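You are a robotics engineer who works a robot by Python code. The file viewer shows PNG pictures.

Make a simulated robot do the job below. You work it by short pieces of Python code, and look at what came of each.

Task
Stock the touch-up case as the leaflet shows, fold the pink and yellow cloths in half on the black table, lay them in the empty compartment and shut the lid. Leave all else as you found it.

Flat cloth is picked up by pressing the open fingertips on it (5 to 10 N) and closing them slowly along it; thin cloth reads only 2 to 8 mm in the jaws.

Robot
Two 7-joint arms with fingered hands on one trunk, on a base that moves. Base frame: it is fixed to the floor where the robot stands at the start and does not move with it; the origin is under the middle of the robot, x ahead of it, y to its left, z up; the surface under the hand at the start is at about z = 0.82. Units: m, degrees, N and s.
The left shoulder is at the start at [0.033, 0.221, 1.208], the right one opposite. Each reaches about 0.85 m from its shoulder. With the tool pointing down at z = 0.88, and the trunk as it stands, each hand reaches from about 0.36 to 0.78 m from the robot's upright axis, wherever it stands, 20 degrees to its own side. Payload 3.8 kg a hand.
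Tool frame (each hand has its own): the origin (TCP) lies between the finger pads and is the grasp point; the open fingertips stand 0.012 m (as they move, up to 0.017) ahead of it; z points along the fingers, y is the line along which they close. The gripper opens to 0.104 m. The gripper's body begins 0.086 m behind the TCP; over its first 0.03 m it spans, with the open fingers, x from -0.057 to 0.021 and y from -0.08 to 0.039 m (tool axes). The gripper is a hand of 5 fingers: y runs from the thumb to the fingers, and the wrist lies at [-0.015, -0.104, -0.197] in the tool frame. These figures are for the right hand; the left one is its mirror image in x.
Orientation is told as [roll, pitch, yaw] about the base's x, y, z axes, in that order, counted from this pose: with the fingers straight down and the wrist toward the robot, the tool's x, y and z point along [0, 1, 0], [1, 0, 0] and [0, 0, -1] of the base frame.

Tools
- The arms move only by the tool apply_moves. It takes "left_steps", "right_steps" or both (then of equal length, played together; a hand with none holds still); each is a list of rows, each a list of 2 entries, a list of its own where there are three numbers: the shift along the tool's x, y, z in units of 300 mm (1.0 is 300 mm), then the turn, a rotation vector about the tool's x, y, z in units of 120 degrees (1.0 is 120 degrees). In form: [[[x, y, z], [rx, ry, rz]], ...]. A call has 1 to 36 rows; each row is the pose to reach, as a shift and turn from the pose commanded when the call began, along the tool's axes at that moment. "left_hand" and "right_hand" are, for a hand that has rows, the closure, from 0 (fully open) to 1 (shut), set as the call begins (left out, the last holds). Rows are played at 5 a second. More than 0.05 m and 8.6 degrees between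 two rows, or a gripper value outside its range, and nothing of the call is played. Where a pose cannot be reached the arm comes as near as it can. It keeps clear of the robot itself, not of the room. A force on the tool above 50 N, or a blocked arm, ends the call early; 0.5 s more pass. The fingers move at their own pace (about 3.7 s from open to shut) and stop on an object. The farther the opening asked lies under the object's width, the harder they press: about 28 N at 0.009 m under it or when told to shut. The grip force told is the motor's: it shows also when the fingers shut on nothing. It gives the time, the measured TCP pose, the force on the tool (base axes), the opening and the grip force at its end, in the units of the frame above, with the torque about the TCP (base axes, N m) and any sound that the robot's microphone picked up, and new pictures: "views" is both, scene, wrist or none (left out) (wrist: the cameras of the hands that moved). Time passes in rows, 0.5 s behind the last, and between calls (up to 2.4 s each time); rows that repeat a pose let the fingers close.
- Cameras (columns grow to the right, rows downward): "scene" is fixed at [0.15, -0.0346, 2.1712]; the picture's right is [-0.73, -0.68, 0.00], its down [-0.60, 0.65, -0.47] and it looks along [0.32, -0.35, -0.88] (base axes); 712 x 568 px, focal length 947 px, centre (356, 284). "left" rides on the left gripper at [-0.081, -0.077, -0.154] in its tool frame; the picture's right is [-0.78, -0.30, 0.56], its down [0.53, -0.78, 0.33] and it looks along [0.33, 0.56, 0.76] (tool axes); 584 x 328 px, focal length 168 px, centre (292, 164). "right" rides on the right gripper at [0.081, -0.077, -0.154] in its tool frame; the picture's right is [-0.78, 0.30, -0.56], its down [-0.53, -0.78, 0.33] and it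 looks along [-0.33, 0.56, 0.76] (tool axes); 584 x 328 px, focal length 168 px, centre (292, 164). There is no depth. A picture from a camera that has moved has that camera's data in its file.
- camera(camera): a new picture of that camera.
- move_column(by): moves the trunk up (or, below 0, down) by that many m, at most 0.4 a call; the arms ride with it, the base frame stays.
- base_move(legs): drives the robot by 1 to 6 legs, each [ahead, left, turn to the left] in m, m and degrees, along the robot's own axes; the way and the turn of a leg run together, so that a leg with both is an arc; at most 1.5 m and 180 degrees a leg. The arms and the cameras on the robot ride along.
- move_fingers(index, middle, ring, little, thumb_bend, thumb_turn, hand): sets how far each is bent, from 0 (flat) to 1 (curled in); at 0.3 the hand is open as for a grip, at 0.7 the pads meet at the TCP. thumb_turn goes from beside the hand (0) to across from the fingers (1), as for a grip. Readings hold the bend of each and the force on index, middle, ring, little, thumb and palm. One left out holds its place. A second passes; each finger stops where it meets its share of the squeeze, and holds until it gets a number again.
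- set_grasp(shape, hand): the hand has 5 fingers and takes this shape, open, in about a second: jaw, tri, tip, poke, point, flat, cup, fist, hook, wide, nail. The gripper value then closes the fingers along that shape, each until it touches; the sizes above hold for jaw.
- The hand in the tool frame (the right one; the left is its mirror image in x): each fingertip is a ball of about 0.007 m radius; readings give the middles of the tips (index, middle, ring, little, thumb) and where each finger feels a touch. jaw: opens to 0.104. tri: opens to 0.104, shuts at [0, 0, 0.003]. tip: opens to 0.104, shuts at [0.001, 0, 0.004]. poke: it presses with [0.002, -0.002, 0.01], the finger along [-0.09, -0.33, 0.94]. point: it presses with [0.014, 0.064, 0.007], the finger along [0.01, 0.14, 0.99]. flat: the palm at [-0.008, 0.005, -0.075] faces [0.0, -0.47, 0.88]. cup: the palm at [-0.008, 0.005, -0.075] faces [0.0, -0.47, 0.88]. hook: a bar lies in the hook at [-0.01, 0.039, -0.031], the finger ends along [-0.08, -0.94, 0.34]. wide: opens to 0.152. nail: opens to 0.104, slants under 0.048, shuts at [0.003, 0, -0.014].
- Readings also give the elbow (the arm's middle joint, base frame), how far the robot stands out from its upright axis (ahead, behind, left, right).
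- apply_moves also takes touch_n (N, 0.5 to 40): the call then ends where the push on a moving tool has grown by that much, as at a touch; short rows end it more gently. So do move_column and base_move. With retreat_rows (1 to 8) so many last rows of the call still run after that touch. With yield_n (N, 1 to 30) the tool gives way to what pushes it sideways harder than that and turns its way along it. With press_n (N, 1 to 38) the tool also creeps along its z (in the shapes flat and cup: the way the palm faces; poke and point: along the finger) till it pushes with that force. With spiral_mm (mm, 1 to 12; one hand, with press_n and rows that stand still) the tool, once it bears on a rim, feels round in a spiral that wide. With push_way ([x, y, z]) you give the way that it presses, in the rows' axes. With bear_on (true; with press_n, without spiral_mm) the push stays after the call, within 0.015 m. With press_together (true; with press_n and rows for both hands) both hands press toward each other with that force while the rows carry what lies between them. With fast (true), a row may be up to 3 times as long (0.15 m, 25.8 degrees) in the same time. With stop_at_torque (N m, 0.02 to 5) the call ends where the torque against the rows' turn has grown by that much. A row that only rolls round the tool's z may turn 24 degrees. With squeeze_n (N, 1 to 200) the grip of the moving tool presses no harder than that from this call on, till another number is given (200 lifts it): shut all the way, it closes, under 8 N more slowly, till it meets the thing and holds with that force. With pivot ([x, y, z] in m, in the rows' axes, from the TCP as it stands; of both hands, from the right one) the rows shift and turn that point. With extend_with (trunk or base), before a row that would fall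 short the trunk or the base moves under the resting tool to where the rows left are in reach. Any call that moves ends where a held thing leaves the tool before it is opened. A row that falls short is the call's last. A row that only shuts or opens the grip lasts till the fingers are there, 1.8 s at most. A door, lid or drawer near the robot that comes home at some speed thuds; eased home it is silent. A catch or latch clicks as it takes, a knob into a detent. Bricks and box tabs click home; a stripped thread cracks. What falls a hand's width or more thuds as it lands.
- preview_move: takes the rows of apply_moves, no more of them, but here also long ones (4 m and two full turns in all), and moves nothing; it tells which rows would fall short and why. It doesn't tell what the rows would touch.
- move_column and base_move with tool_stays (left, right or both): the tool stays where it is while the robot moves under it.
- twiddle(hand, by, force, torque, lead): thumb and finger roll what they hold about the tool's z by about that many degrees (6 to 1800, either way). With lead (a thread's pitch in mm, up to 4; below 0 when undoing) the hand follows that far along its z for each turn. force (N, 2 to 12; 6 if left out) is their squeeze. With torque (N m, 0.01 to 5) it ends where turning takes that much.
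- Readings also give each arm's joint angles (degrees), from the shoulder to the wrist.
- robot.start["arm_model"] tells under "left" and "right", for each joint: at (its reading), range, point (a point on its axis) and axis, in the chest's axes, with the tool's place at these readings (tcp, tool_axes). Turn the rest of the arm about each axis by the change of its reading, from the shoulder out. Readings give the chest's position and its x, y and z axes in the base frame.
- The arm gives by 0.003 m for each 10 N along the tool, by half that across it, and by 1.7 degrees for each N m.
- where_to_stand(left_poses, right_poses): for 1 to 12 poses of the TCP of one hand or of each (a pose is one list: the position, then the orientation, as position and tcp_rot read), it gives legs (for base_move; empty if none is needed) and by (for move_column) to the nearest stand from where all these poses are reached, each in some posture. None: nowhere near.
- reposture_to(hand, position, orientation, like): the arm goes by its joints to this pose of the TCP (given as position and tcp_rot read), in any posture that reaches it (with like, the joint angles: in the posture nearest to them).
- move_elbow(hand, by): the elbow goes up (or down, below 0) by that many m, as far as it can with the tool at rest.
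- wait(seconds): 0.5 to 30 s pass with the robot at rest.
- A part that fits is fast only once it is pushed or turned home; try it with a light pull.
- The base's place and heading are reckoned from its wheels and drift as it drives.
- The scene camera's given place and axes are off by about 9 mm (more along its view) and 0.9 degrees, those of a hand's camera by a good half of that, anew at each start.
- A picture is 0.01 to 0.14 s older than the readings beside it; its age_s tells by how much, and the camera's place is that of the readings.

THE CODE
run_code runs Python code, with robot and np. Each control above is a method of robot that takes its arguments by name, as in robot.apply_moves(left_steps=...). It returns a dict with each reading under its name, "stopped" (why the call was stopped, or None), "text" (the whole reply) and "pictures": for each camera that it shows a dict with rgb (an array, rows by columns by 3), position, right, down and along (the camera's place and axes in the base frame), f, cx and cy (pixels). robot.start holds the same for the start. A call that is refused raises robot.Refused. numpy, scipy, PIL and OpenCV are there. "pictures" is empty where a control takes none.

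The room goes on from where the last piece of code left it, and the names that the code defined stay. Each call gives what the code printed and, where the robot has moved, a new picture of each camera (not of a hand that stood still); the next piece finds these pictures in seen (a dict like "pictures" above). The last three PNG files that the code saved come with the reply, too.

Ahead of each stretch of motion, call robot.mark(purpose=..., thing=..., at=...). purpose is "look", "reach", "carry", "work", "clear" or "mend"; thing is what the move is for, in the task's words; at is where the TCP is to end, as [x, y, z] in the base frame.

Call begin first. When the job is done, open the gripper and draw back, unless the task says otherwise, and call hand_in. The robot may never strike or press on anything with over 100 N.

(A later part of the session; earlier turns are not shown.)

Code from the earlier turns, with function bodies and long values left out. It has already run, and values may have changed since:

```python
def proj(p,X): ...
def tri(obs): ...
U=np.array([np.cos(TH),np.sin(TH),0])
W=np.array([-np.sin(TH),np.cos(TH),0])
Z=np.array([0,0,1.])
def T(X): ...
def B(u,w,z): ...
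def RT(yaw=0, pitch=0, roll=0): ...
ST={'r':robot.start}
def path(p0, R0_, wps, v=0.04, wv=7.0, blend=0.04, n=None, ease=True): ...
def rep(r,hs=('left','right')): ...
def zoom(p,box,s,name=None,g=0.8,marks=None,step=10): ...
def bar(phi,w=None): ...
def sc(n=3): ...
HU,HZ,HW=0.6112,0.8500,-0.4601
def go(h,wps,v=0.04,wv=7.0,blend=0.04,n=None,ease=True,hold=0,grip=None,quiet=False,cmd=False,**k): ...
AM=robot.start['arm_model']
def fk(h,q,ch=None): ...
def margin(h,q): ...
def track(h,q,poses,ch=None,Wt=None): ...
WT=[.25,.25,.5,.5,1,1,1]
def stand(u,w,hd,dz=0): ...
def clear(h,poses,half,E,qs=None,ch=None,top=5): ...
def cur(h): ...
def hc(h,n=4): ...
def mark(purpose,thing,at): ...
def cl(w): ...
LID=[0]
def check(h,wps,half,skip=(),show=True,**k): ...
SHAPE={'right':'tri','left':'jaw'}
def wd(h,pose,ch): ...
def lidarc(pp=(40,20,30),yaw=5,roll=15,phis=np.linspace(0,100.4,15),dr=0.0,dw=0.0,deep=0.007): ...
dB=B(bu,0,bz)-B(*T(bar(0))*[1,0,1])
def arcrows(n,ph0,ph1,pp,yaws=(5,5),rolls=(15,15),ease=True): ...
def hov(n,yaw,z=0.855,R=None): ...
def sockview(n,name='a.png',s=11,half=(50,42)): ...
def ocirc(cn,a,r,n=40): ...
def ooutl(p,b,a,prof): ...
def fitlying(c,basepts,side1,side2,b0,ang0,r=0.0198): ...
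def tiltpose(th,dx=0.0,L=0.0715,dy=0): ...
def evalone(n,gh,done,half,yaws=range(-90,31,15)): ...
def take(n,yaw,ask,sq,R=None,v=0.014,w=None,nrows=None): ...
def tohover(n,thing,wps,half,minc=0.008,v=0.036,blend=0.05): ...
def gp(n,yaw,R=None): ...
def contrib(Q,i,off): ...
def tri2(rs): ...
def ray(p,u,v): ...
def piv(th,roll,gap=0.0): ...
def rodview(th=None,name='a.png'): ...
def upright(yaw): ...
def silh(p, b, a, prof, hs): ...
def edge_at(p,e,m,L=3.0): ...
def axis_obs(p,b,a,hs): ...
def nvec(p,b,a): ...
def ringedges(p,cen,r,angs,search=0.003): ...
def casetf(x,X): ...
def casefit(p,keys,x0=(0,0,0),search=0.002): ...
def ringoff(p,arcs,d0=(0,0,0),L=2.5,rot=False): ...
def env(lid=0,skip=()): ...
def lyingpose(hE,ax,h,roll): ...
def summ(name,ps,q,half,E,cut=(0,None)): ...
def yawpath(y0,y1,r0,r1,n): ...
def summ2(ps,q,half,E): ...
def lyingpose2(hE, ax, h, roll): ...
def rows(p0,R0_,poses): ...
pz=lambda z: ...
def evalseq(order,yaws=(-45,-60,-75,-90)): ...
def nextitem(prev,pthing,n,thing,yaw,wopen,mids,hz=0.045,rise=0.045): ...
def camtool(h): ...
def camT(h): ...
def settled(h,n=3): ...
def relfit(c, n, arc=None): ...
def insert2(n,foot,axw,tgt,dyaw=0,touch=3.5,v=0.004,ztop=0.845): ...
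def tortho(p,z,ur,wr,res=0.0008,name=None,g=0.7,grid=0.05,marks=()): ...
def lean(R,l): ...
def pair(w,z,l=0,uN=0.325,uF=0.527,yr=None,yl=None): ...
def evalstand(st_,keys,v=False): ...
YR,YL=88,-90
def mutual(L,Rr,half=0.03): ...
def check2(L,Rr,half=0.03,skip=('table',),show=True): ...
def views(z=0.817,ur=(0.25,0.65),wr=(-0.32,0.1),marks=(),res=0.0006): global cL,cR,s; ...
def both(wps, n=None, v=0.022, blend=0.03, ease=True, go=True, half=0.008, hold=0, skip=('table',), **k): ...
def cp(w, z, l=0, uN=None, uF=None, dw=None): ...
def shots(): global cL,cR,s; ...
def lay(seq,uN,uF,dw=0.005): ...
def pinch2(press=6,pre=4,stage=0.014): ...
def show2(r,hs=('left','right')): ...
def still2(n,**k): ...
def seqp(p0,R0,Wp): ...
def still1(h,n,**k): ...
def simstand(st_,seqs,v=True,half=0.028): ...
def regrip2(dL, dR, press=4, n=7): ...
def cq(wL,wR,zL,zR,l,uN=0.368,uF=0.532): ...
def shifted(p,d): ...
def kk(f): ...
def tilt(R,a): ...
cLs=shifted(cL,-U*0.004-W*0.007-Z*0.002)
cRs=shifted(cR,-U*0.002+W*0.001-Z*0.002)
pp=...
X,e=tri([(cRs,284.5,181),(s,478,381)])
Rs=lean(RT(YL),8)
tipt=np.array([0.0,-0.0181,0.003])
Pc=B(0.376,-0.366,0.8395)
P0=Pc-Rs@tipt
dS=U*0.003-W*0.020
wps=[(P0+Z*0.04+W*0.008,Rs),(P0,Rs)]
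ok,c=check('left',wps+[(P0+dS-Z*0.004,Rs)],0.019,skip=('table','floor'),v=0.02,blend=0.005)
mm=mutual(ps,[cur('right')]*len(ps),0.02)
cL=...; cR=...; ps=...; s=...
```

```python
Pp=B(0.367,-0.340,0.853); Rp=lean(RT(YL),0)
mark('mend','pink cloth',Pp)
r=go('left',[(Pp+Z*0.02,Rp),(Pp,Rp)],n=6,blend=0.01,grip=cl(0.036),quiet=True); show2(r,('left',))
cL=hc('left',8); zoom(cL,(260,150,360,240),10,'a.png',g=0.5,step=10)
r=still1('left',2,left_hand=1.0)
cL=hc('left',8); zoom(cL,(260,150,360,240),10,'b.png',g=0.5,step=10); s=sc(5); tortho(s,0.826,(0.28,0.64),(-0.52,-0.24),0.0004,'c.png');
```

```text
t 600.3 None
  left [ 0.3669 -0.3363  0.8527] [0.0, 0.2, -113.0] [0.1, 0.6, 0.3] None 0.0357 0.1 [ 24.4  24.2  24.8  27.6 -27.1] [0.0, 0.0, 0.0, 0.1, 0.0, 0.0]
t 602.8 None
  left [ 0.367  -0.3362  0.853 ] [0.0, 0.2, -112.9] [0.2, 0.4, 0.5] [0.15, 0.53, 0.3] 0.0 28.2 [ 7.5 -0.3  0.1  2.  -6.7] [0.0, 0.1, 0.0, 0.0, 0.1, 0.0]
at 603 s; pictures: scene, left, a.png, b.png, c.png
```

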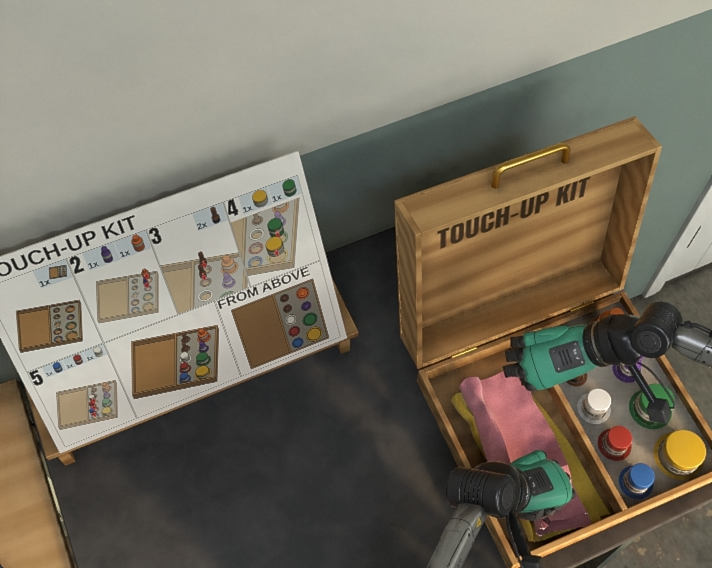

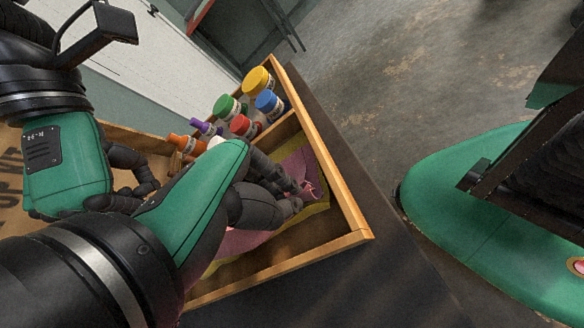

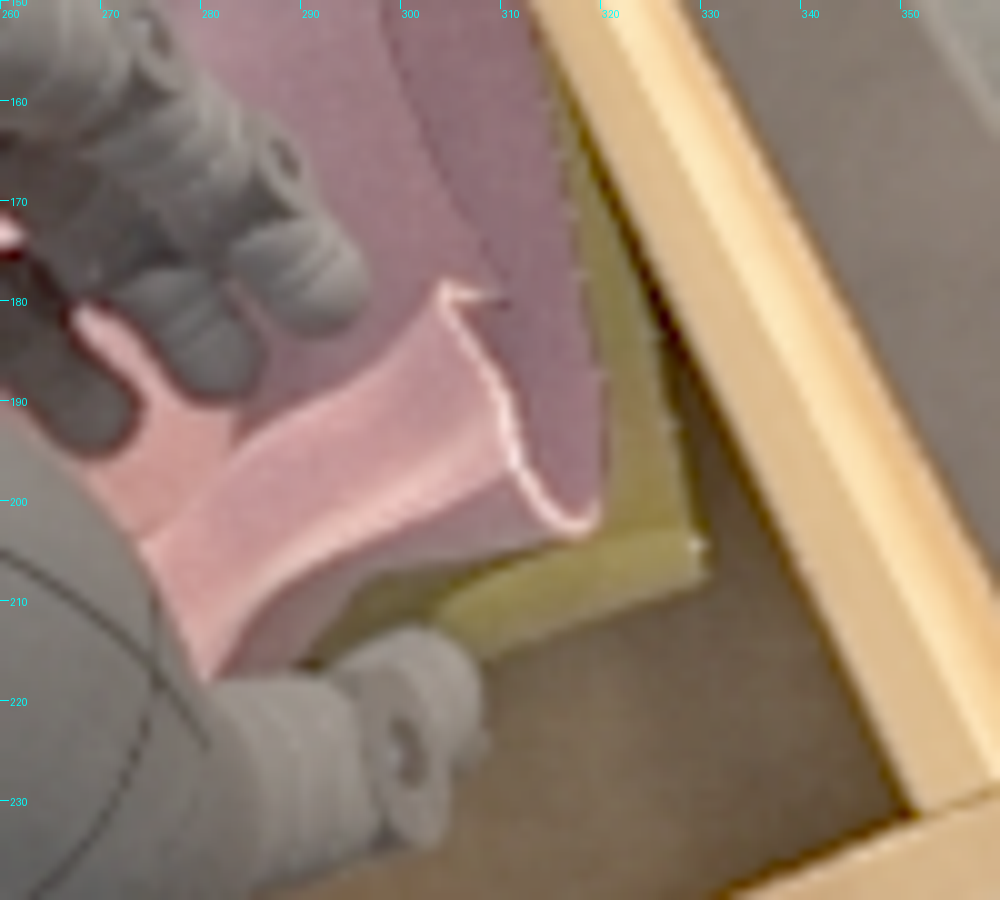

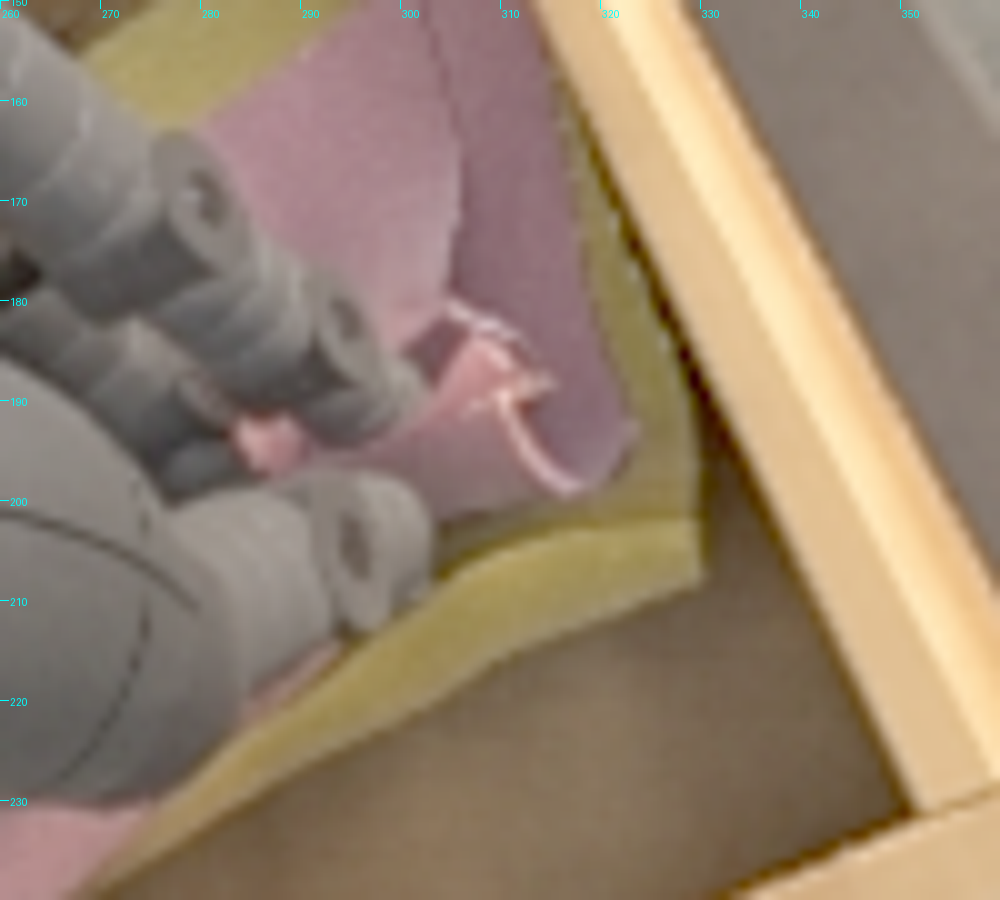

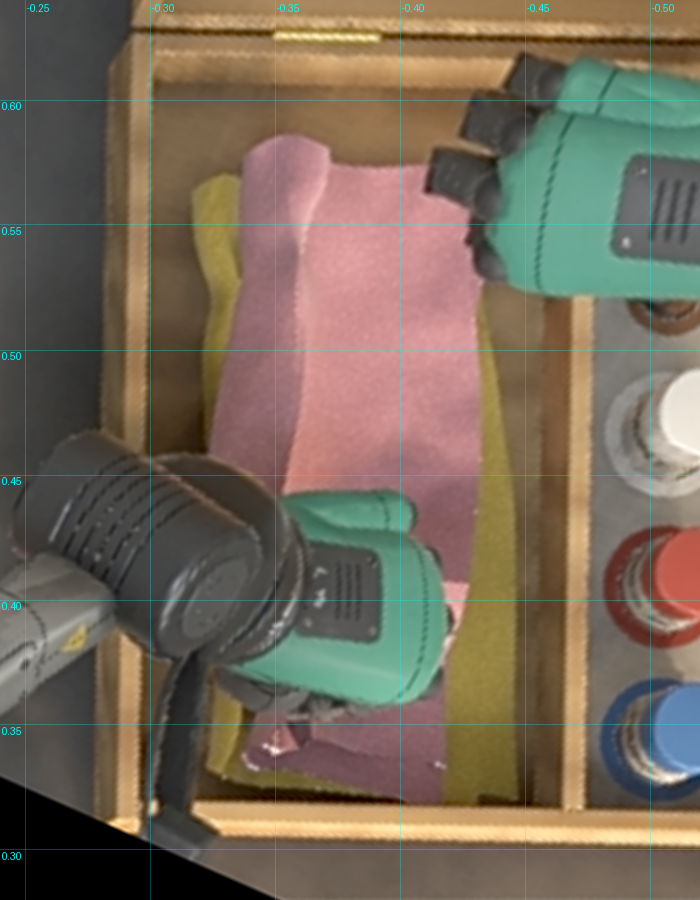

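```python
cR=hc('right',8); tortho(cR,0.826,(0.28,0.64),(-0.52,-0.24),0.0004,'a.png')
p,R=cur('left'); R1=lean(RT(YL),8)
ps=path(p,R,[(p+W*0.013+Z*0.002,R1)],n=5,ease=False)
ps+=path(*ps[-1],[(p+W*0.024+Z*0.014,R1),(p+W*0.05+Z*0.04,R1),(B(0.34,-0.22,0.95),R1)],v=0.016,blend=0.015)
o=track('left',ST['r']['left_joint angles'],ps,Wt=WT); E=env(LID[0],('table','floor'))
print(clear('left',[(a-W*0.008,b) for a,b in ps],0.02,E,[a for a,e in o],top=2))
mark('clear','pink cloth',ps[-1][0])
r=robot.apply_moves(left_steps=rows(p,R,ps),left_hand=cl(0.027)); ST['r']=r; show2(r,('left',))
cL=hc('left',10); cR=hc('right',8); s=sc(6)
tortho(cR,0.826,(0.28,0.64),(-0.52,-0.24),0.0004,'b.png');tortho(s,0.826,(0.28,0.64),(-0.52,-0.24),0.0004,'c.png');
```

```text
[('cL', (0.002, 6, 24)), ('cF', (0.046, 4, 0))]
t 606.7 None
  left [ 0.3398 -0.2156  0.9503] [0.0, -8.0, -113.1] [0.0, 0.3, 0.1] None 0.027 0.1 [ 19.9  20.6  21.4  22.4 -21.7] [0.0, 0.0, 0.1, 0.1, 0.0, 0.0]
at 607 s; pictures: scene, left, a.png, b.png, c.png
```

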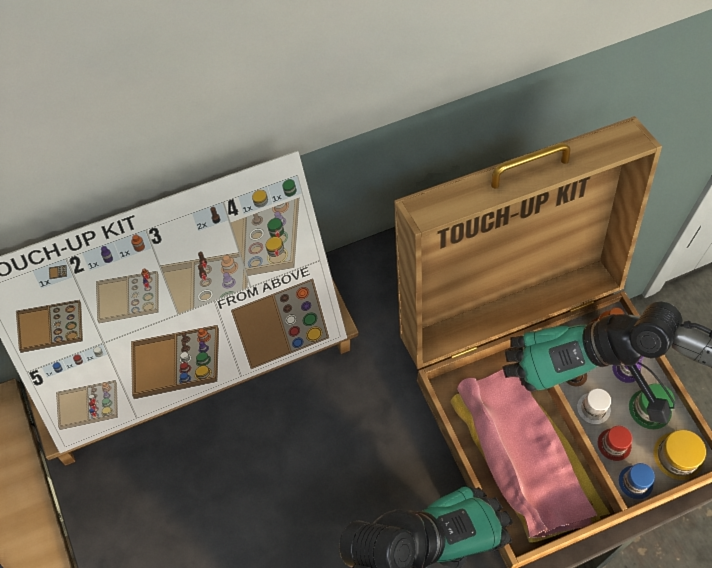

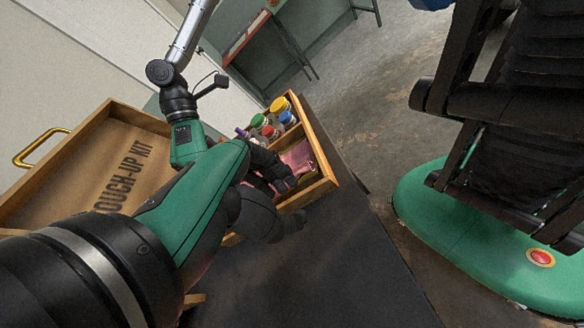

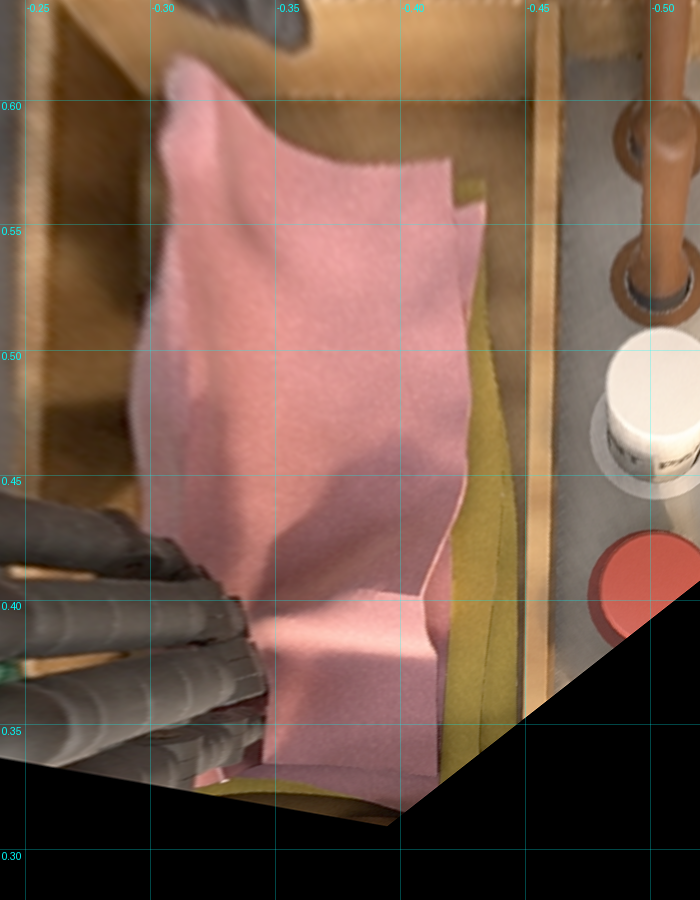

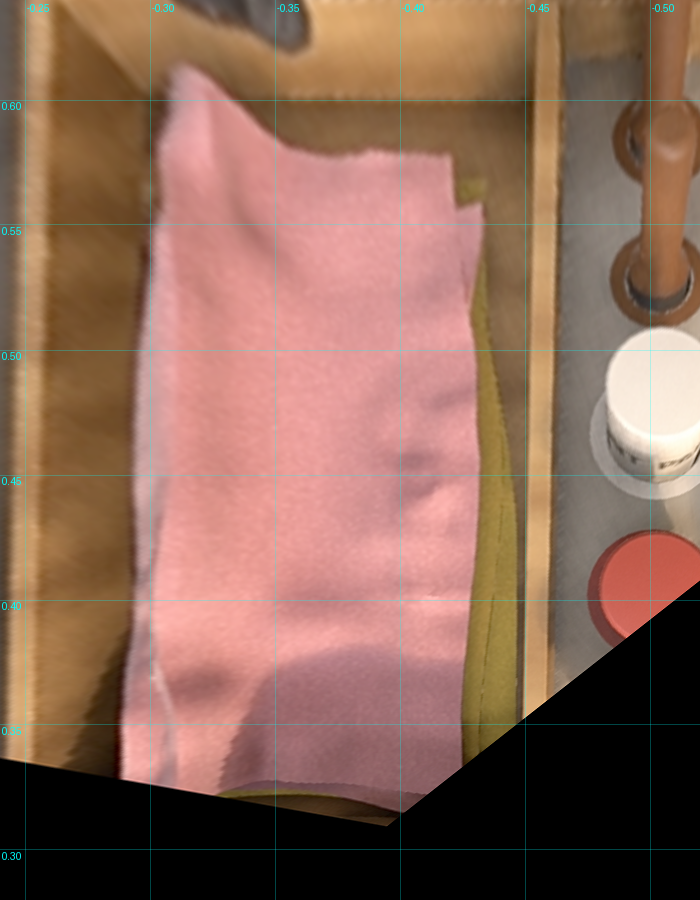

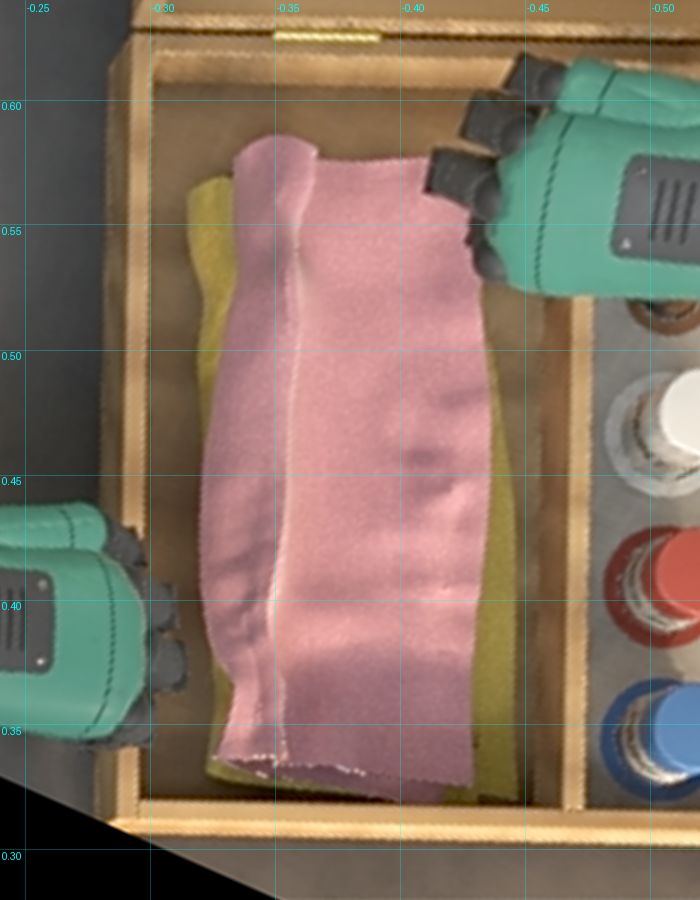

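```python
for n in ('RB','A0','HU','HZ','HINGE','LID','WT'): print(n,globals().get(n))
print(np.array(AM['right']['range']))
rep(ST['r'])
zoom(s,(380,100,680,260),4.5,'a.png',g=0.8,step=20)
```

```text
RB 0.3435
A0 5.6
HU 0.6112
HZ 0.85
HINGE None
LID [100.4]
WT [0.25, 0.25, 0.5, 0.5, 1, 1, 1]
[[ -66.  170.]
 [ -23.  147.]
 [-147.  147.]
 [   2.  144.]
 [-164.  164.]
 [-115.  115.]
 [-172.  172.]]
t 606.7 stopped: None
left T [ 0.3398 -0.2156  0.9503] rpy [0.0, -8.0, -113.1] F [0.0, 0.3, 0.1] w 0.027 g 0.1 elbow [0.1133 0.1348 1.172 ] q [60.8, 24.0, -84.2, 94.0, -81.7, 55.0, 123.7] ff [0.0, 0.0, 0.1, 0.1, 0.0, 0.0]
right T [ 0.5357 -0.4046  0.9103] rpy [-24.8, -3.7, 66.3] F [-0.1, 0.1, 0.5] w 0.0 g 0.0 elbow [ 0.1874 -0.6844  1.157 ] q [-12.8, 59.3, -2.6, 102.6, 86.5, -41.3, -77.6] ff [0.0, 0.0, 0.0, 0.1, 0.1, 0.0]
    left joints allow a turn about the tool's z of: [360.0, -30.0]
    robot x, y, heading: [-0.101, -0.2335, -0.4]
    chest position: [-0.1261, -0.2318, 1.3106]
at 607 s; pictures: a.png
```

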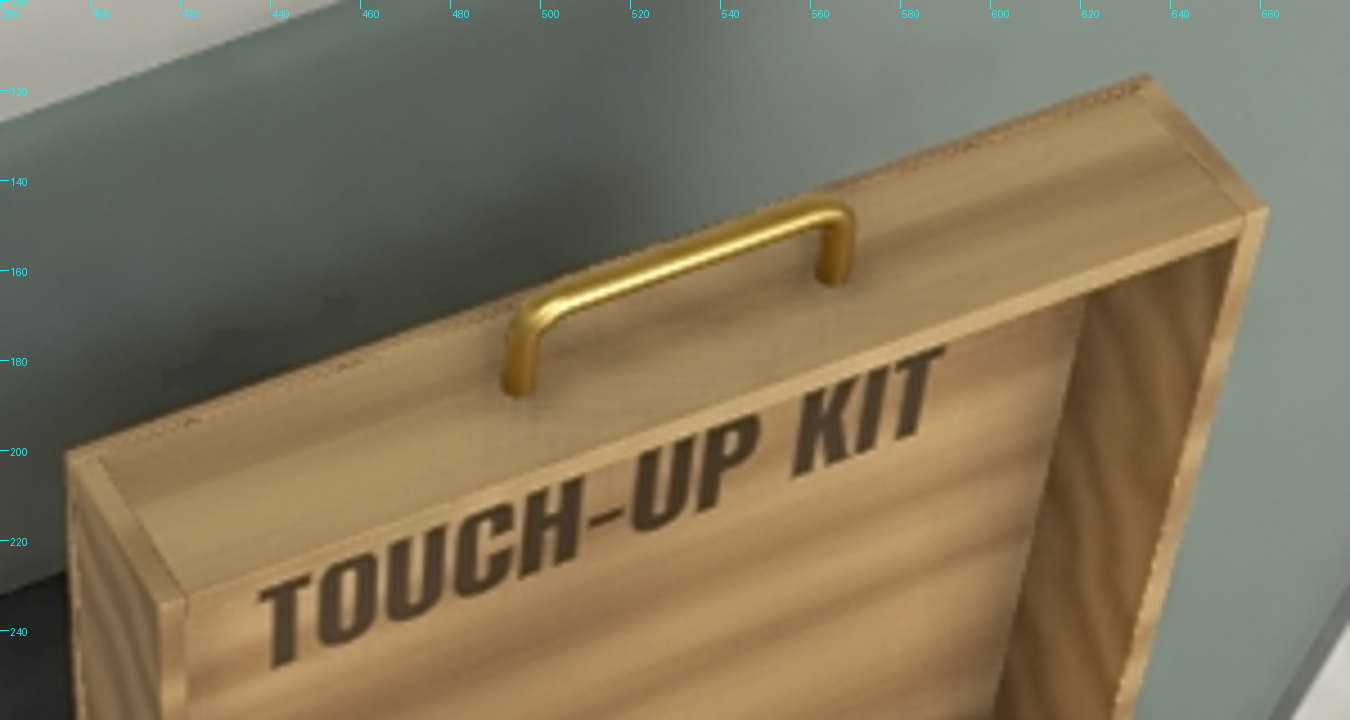

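```python
print('dB',T(dB),'HW',HW)
def closerows(n,pp=(40,17,27),yaws=(5,5),rolls=(15,12),ph0=100.4,ph1=0): return arcrows(n,ph0,ph1,pp,yaws,rolls)
def simclose(pp,yaws,rolls,ch=None,v=False,q0=None):
    arc=closerows(24,pp,yaws,rolls); Po,Ro=lidarc(pp,yaws[1],rolls[1],[100.4])[0]
    pre=(Po-Ro[:,2]*0.05,Ro)
    ap=path(*cur('right'),[(B(0.50,-0.43,1.02),RT(50,10)),(B(0.58,-0.45,1.22),RT(15,22,0)),pre,(Po,Ro)],v=0.035,wv=7,blend=0.08)
    q=np.array(ST['r']['right_joint angles']) if q0 is None else q0
    o1=track('right',q,ap,ch,Wt=WT); o2=track('right',o1[-1][0],arc,ch,Wt=WT)
    Q=[a for a,e in o2]; err=max(e for a,e in o1+o2); mg=min(margin('right',a).min() for a,e in o1+o2)
    phs=np.linspace(100.4,0,len(arc)); el=[T(fk('right',a,ch)[2][3]) for a in Q]
    if v:
        for i in range(0,len(arc),3): print(T(arc[i][0]).round(3),Q[i].round(0),el[i].round(2),round(wd('right',arc[i],ch),3))
    return round(err,4),round(mg),Q[0].round(0),Q[-1].round(0),el[-1].round(2),round(wd('right',arc[-1],ch),3),ap,arc
SHAPE['right']='tri'
for pp,yaws,rolls in (((40,17,27),(5,5),(15,12)),((25,17,27),(5,5),(15,12)),((40,25,27),(0,0),(0,0)),((25,20,27),(0,0),(0,0)),((50,35,35),(0,0),(0,0))):
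    res=simclose(pp,yaws,rolls); print(pp,yaws,rolls,res[:6])
    ap,arc=res[6:]
    ps=ap[1::3]+[ap[-1]]+arc[1::1]
    ps=ps[:36]
    pv=robot.preview_move(right_steps=rows(*cur('right'),ps))['text'].split('\n'); print('   ',len(ps),[l for l in pv if 'fingertips at' not in l])
```

```text
dB [-0.0009 -0.      0.0053] HW -0.4601
(40, 17, 27) (5, 5) (15, 12) (np.float64(0.0773), 0, array([-24.,  99.,  18., 102.,  47., -26.,  67.]), array([ -64.,  -22.,   25.,  120.,  136.,  -38., -121.]), array([-0.16, -0.46,  1.17]), np.float64(0.361))
    31 ['right hand would fall short: row 17, 18, 19, 20, 21, 22, 23, 24, 25, 26, 27, 28, 29, 30, 31 (row 17: joint 4 at its end (1 is at the shoulder); short by 0.03 m and 1.0 degrees; another posture of the arm reaches the last pose; with extend_with the robot looks for a place from which the rows are in reach)']
(25, 17, 27) (5, 5) (15, 12) (np.float64(0.0774), 0, array([-24.,  99.,  18., 102.,  47., -26.,  67.]), array([-64., -20.,  26., 129.,  98., -30., -80.]), array([-0.16, -0.47,  1.17]), np.float64(0.314))
    31 ['right hand would fall short: row 17, 18, 19, 20, 21, 22, 23, 24, 25, 26, 27, 28, 29, 30, 31 (row 17: joint 4 at its end (1 is at the shoulder); short by 0.03 m and 1.0 degrees; another posture of the arm reaches the last pose; with extend_with the robot looks for a place from which the rows are in reach)']
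(40, 25, 27) (0, 0) (0, 0) (np.float64(0.1157), 0, array([-30., 108.,  21., 105.,  35., -43.,  84.]), array([-66., -15.,   9., 120.,  10.,  26.,  -6.]), array([-0.16, -0.48,  1.17]), np.float64(0.345))
    30 ['right hand would fall short: row 14, 15, 16, 17, 18, 19, 20, 21, 22, 23, 24, 25, 26, 27, 28, 29, 30 (row 14: joint 4 at its end (1 is at the shoulder); short by 0.006 m and 0.0 degrees; another posture of the arm reaches the last pose; with extend_with the robot looks for a place from which the rows are in reach)']
(25, 20, 27) (0, 0) (0, 0) (np.float64(0.1176), 0, array([-30., 108.,  21., 105.,  35., -43.,  84.]), array([-66., -14.,  10., 132., -50.,  -4.,  56.]), array([-0.16, -0.49,  1.17]), np.float64(0.294))
    30 ['right hand would fall short: row 15, 16, 17, 18, 19, 20, 21, 22, 23, 24, 25, 26, 27, 28, 29, 30 (row 15: joint 4 at its end (1 is at the shoulder); short by 0.028 m and 0.0 degrees; another posture of the arm reaches the last pose; with extend_with the robot looks for a place from which the rows are in reach)']
(50, 35, 35) (0, 0) (0, 0) (np.float64(0.1145), 0, array([-30., 106.,  18., 109.,  17., -45.,  97.]), array([-66., -14.,  11., 136., -77.,  -3.,  83.]), array([-0.16, -0.49,  1.17]), np.float64(0.382))
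    30 ['right hand would fall short: row 14, 15, 16, 17, 18, 19, 20, 21, 22, 23, 24, 25, 26, 27, 28, 29, 30 (row 14: joint 4 at its end (1 is at the shoulder); short by 0.023 m and 0.0 degrees; another posture of the arm reaches the last pose; with extend_with the robot looks for a place from which the rows are in reach)']
at 607 s; pictures: scene
```

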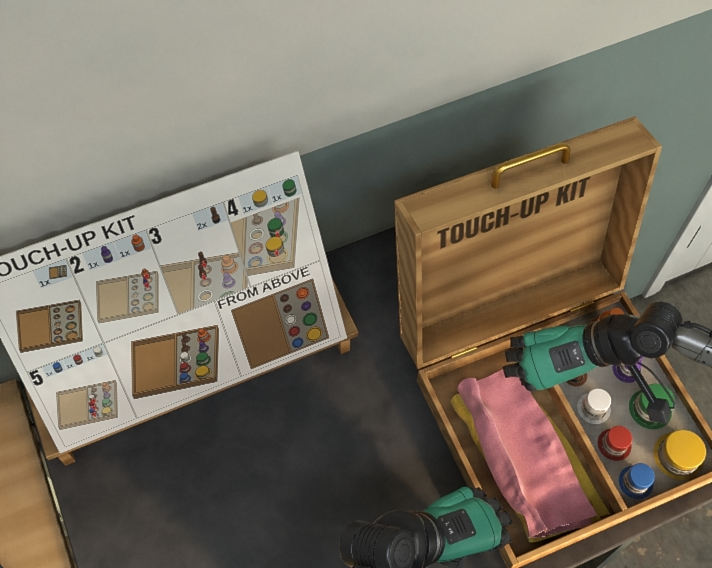

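```python
def simclose2(st_,pp,yaws,rolls,v=False):
    ch=stand(*st_); d=B(st_[0]+0.002,st_[1]+0.2546,st_[3]-0.10)
    p,R=cur('right'); p=p+d
    arc=closerows(24,pp,yaws,rolls); Po,Ro=lidarc(pp,yaws[1],rolls[1],[100.4])[0]; pre=(Po-Ro[:,2]*0.05,Ro)
    mid=(0.5*(p+pre[0])-U*0.06+Z*0.07,RT(30,22,0))
    ap=path(p,R,[mid,pre,(Po,Ro)],v=0.035,wv=7,blend=0.08)
    o1=track('right',ST['r']['right_joint angles'],ap,ch,Wt=WT); o2=track('right',o1[-1][0],arc,ch,Wt=WT)
    Q=[a for a,e in o2]; err=max(e for a,e in o1+o2); mg=np.min([margin('right',a) for a,e in o1+o2],axis=0)
    wds=[wd('right',a,ch) for a in arc]
    print(st_,pp,yaws,rolls,'err %.4f'%err,'marg',mg.round(0),'wd %.2f-%.2f'%(min(wds),max(wds)),Q[0].round(0),Q[-1].round(0),T(fk('right',Q[-1],ch)[2][3]).round(2))
for st_ in ((0,0.01,0,0.10),(0,-0.05,0,0.10),(-0.05,-0.10,0,0.10),(-0.10,-0.255,0,0.10),(-0.10,-0.18,0,0.10),(-0.13,-0.255,0,0.10)):
    for pp in ((40,17,27),(30,12,35)):
        simclose2(st_,pp,(5,5),(15,12))
```

```text
(0, 0.01, 0, 0.1) (40, 17, 27) (5, 5) (15, 12) err 0.0002 marg [26. 16. 61. 26. 48. 36. 80.] wd 0.37-0.54 [-31.  75.  51.  71. 107. -42. -25.] [-31.  -5.  79.  84. 116. -79. -92.] [-0.04 -0.25  1.07]
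(0, 0.01, 0, 0.1) (30, 12, 35) (5, 5) (15, 12) err 0.0002 marg [23. 17. 61. 26. 50. 36. 90.] wd 0.37-0.53 [-29.  70.  51.  74. 111. -36. -33.] [-35.  -5.  77.  91. 109. -74. -82.] [-0.05 -0.26  1.08]
(0, -0.05, 0, 0.1) (40, 17, 27) (5, 5) (15, 12) err 0.0002 marg [24.  7. 64. 14. 47. 42. 80.] wd 0.32-0.50 [-30.  72.  50.  83.  93. -39.  -9.] [-34. -15.  73.  96. 117. -73. -92.] [-0.07 -0.27  1.08]
(0, -0.05, 0, 0.1) (30, 12, 35) (5, 5) (15, 12) err 0.0002 marg [22.  8. 64. 14. 56. 40. 90.] wd 0.32-0.49 [-30.  67.  49.  86.  95. -31. -15.] [-38. -14.  71. 103. 108. -68. -82.] [-0.08 -0.27  1.09]
(-0.05, -0.1, 0, 0.1) (40, 17, 27) (5, 5) (15, 12) err 0.0002 marg [22.  7. 74.  8. 46. 48. 80.] wd 0.29-0.52 [-25.  88.  31.  77. 101. -26.  -3.] [-38. -16.  61. 105. 118. -60. -92.] [-0.13 -0.31  1.08]
(-0.05, -0.1, 0, 0.1) (30, 12, 35) (5, 5) (15, 12) err 0.0003 marg [20.  9. 74.  8. 57. 44. 93.] wd 0.29-0.51 [-23.  82.  31.  81.  98. -19.  -6.] [-42. -14.  58. 111. 107. -54. -79.] [-0.14 -0.33  1.1 ]
(-0.1, -0.255, 0, 0.1) (40, 17, 27) (5, 5) (15, 12) err 0.0278 marg [  1.  26. 101.   0.  76.  50.  97.] wd 0.22-0.52 [-41. 120.  22.  77.  68.  -8.  65.] [-58.  10.  15. 119.  12.  19.  19.] [-0.18 -0.6   1.15]
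(-0.1, -0.255, 0, 0.1) (30, 12, 35) (5, 5) (15, 12) err 0.0255 marg [ 2. 35. 99.  0. 76. 48. 68.] wd 0.22-0.51 [-47. 112.  34.  82.  19. -11. 102.] [-60.  13.  16. 126.  16.   4.  21.] [-0.18 -0.61  1.16]
(-0.1, -0.18, 0, 0.1) (40, 17, 27) (5, 5) (15, 12) err 0.0002 marg [23.  0.  0.  2. 37. 30.  5.] wd 0.26-0.54 [-39. 112.  23.  72. 123. -10.   1.] [  59.   87. -147.  113.  -78.  -85.  167.] [ 0.14 -0.63  1.27]
(-0.1, -0.18, 0, 0.1) (30, 12, 35) (5, 5) (15, 12) err 0.0003 marg [27.  5. 50.  2. 38. 44. 97.] wd 0.26-0.53 [-35. 112.  14.  76. 106.   3.  19.] [ 13.  95. -97. 119. 104.  71. -12.] [ 0.13 -0.64  1.3 ]
(-0.13, -0.255, 0, 0.1) (40, 17, 27) (5, 5) (15, 12) err 0.0145 marg [ 11.   0. 104.   1.  18.  33.  97.] wd 0.24-0.55 [-48. 126.  24.  67. 111.  -5.  25.] [-50.  72. -20. 118.  97.  63. -28.] [ 0.03 -0.72  1.23]
(-0.13, -0.255, 0, 0.1) (30, 12, 35) (5, 5) (15, 12) err 0.0087 marg [  7.  30. 100.   0.  76.  54.  77.] wd 0.24-0.54 [-57. 116.  42.  72.  28.  -7.  94.] [-55.  16.  17. 124.  16.   1.  22.] [-0.19 -0.62  1.14]
at 607 s; pictures: none, as the robot has not moved
```

```python
r=ST['r']; x,y,hd=[float(v) for v in r['text'].split('robot x, y, heading: [')[1].split(']')[0].split(',')]
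d=np.array([0.0002-x,0.0111-y]); h_=np.radians(hd); leg=[d[0]*np.cos(h_)+d[1]*np.sin(h_),-d[0]*np.sin(h_)+d[1]*np.cos(h_),0.2]
print(leg)
mark('reach','lid',bar(100.4))
r=robot.base_move(legs=[[float(v) for v in leg]]); ST['r']=r; rep(r)
r=robot.set_grasp(shape='tri',hand='right'); ST['r']=r; show2(r,('right',)); SHAPE['right']='tri'
s=sc(8); cR=hc('right',6)
tortho(s,0.826,(0.28,0.64),(-0.66,-0.24),0.0004,'a.png');
```

```text
[np.float64(0.09948991755850456), np.float64(0.24530054281269328), 0.2]
t 609.1 stopped: None
left T [0.337  0.0467 0.95  ] rpy [0.0, -8.1, -112.9] F [0.0, 0.6, 0.2] w 0.027 g 0.1 elbow [0.1099 0.3965 1.172 ] q [60.7, 23.9, -84.2, 93.9, -81.7, 55.0, 123.7] ff [0.0, 0.0, 0.0, 0.0, 0.0, 0.1]
right T [ 0.5334 -0.1413  0.9106] rpy [-24.9, -3.6, 66.5] F [0.1, 0.0, 0.5] w 0.0 g 0.0 elbow [ 0.1872 -0.4234  1.1569] q [-12.8, 59.3, -2.6, 102.6, 86.5, -41.3, -77.5] ff [0.1, 0.0, 0.0, 0.0, 0.0, 0.0]
    robot x, y, heading: [-0.0026, 0.0108, 0.1]
    chest position: [-0.026, 0.0104, 1.3106]
t 610.0 None
  right [ 0.5338 -0.1429  0.9103] [-24.8, -3.7, 66.5] [0.0, 0.0, 0.6] None 0.0942 0.1 [ 56.9  53.5  -6.8  -7.6 -56.2] [0.0, 0.1, 0.0, 0.1, 0.0, 0.1]
at 617 s; pictures: scene, right, left, a.png
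```

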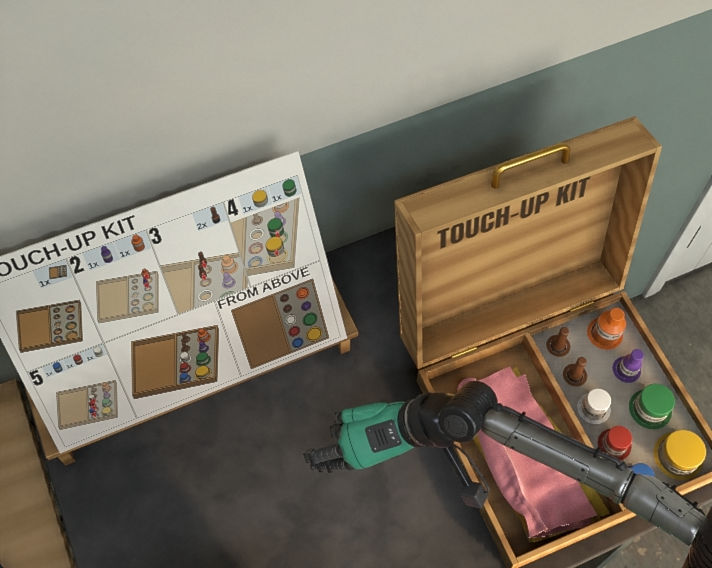

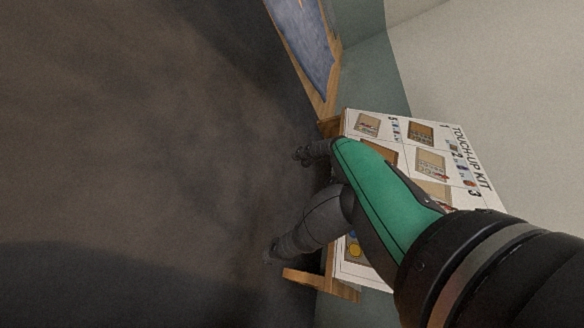

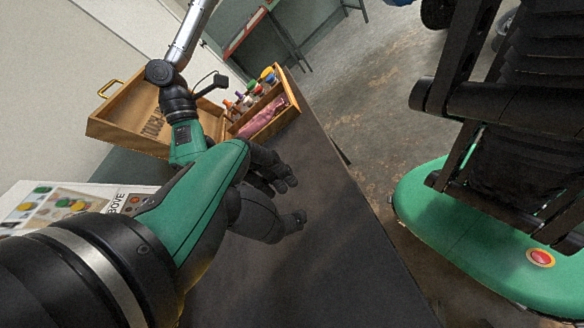

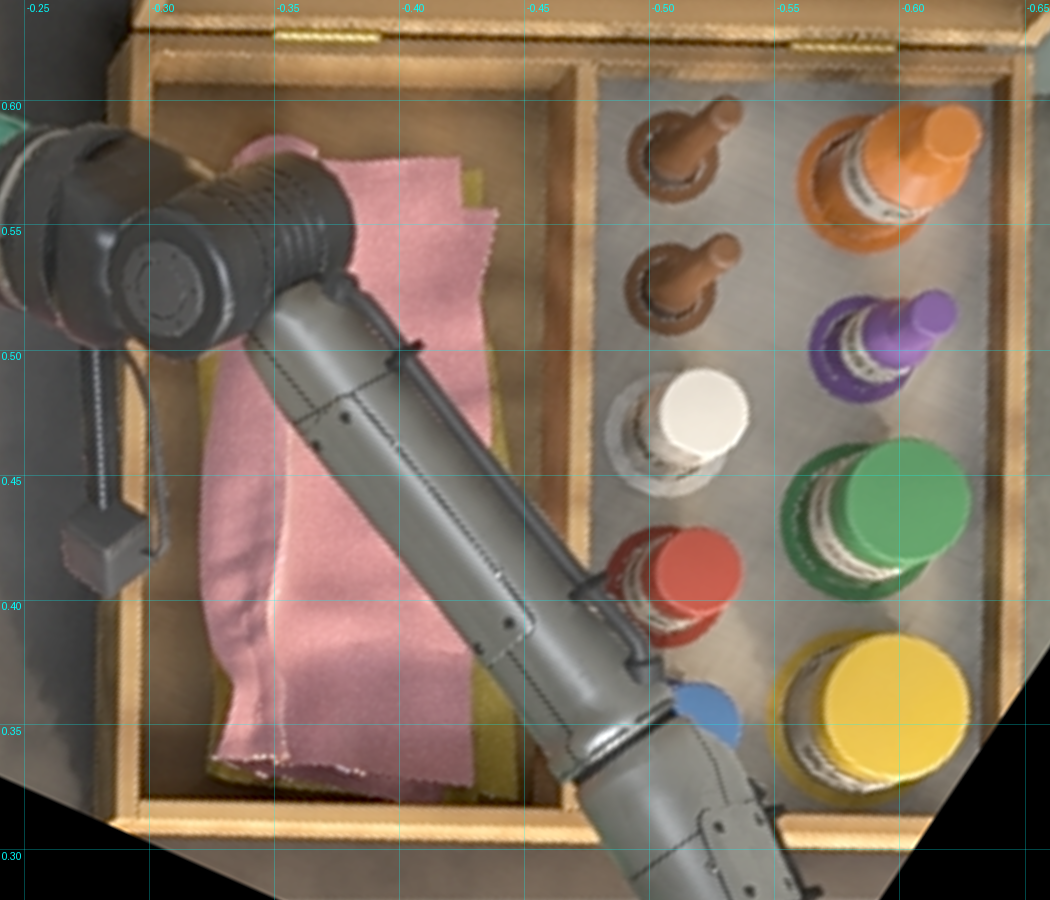

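```python
pp=(40,17,27); Po,Ro=lidarc(pp,5,12,[100.4])[0]; pre=(Po-Ro[:,2]*0.06,Ro); print(T(Po),T(pre[0]))
wps=[(B(0.53,-0.22,1.05),RT(55,18,0)),(B(0.57,-0.40,1.23),RT(18,25,0)),pre]
ok,c=check('right',wps,0.047,v=0.036,wv=7,blend=0.09)
ps=path(*cur('right'),wps,v=0.036,wv=7,blend=0.09); print(mutual([cur('left')]*len(ps),ps,0.047))
o=track('right',ST['r']['right_joint angles'],ps,Wt=WT); print(clear('right',ps[-4:],0.02,env(LID[0],()),[a for a,e in o[-4:]],top=3))
arc=closerows(24,pp); ps2=ps[1::2]+[ps[-1],(Po,Ro)]+arc; ps2=ps2[:36]
print(len(ps2),[l for l in robot.preview_move(right_steps=rows(*cur('right'),ps2))['text'].split('\n') if 'fingertips at' not in l])
```

```text
[ 0.7089 -0.4584  1.1741] [ 0.6834 -0.4731  1.2264]
19 rows ['every row is in reach'] [('lidF', (0.043, 18, 24)), ('handle', (0.052, 16, 6)), ('lidL', (0.061, 10, 6)), ('table', (0.088, 0, 24))] q [-30.  77.  54.  70. 102. -48. -21.] minmarg 30.0 q6 62.0
(0.147, 0)
[('handle', (0.037, 3, 24)), ('lidF', (0.045, 3, 24)), ('lidtop', (0.079, 3, 6))]
35 ['every row is in reach']
at 620 s; pictures: scene
```

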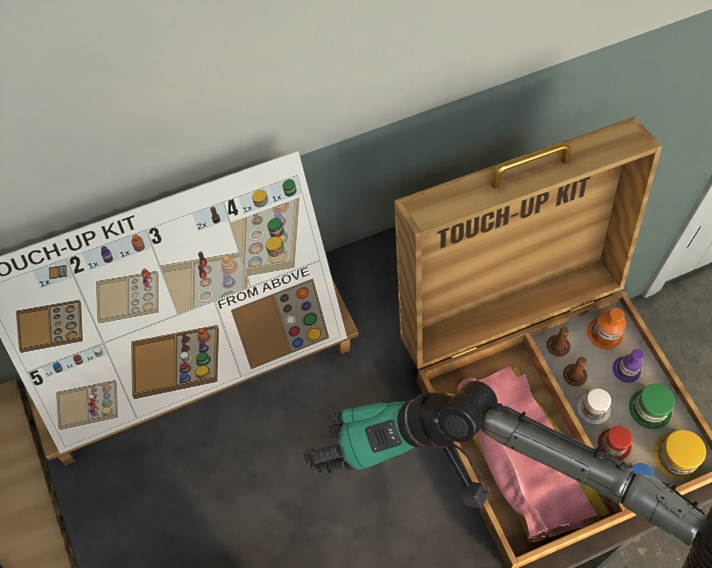

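```python
mark('reach','lid',Po)
r=go('right',wps,v=0.036,wv=7,blend=0.09,grip=cl(0.026))
cR=hc('right',10); s=sc(6)
zoom(cR,(160,100,400,328),4.5,'a.png',g=0.8,step=10); zoom(s,(440,90,640,230),6,'b.png',g=0.8,step=10)
for w_ in (-0.412,-0.46,-0.508): print(proj(cR,bar(100.4,w_)).round(1),proj(s,bar(100.4,w_)).round(1))
```

```text
t 625.1 stopped: None
right T [ 0.6825 -0.4695  1.227 ] rpy [11.9, -27.2, -17.9] F [0.3, 0.2, 0.5] w 0.0257 g 0.0 elbow [ 0.2005 -0.4601  1.262 ] q [-29.3, 76.4, 54.4, 69.8, 101.0, -48.7, -21.1] ff [0.1, 0.1, 0.0, 0.0, 0.0, 0.0]
    right joints allow a turn about the tool's z of: [140.0, -30.0]
    robot x, y, heading: [-0.0026, 0.0106, 0.1]
    chest position: [-0.0267, 0.0084, 1.3097]
[237.8 187.7] [495.3 172.5]
[268.7 204.1] [528.9 159.8]
[298.5 220. ] [562.  147.4]
at 625 s; pictures: scene, right, a.png, b.png
```

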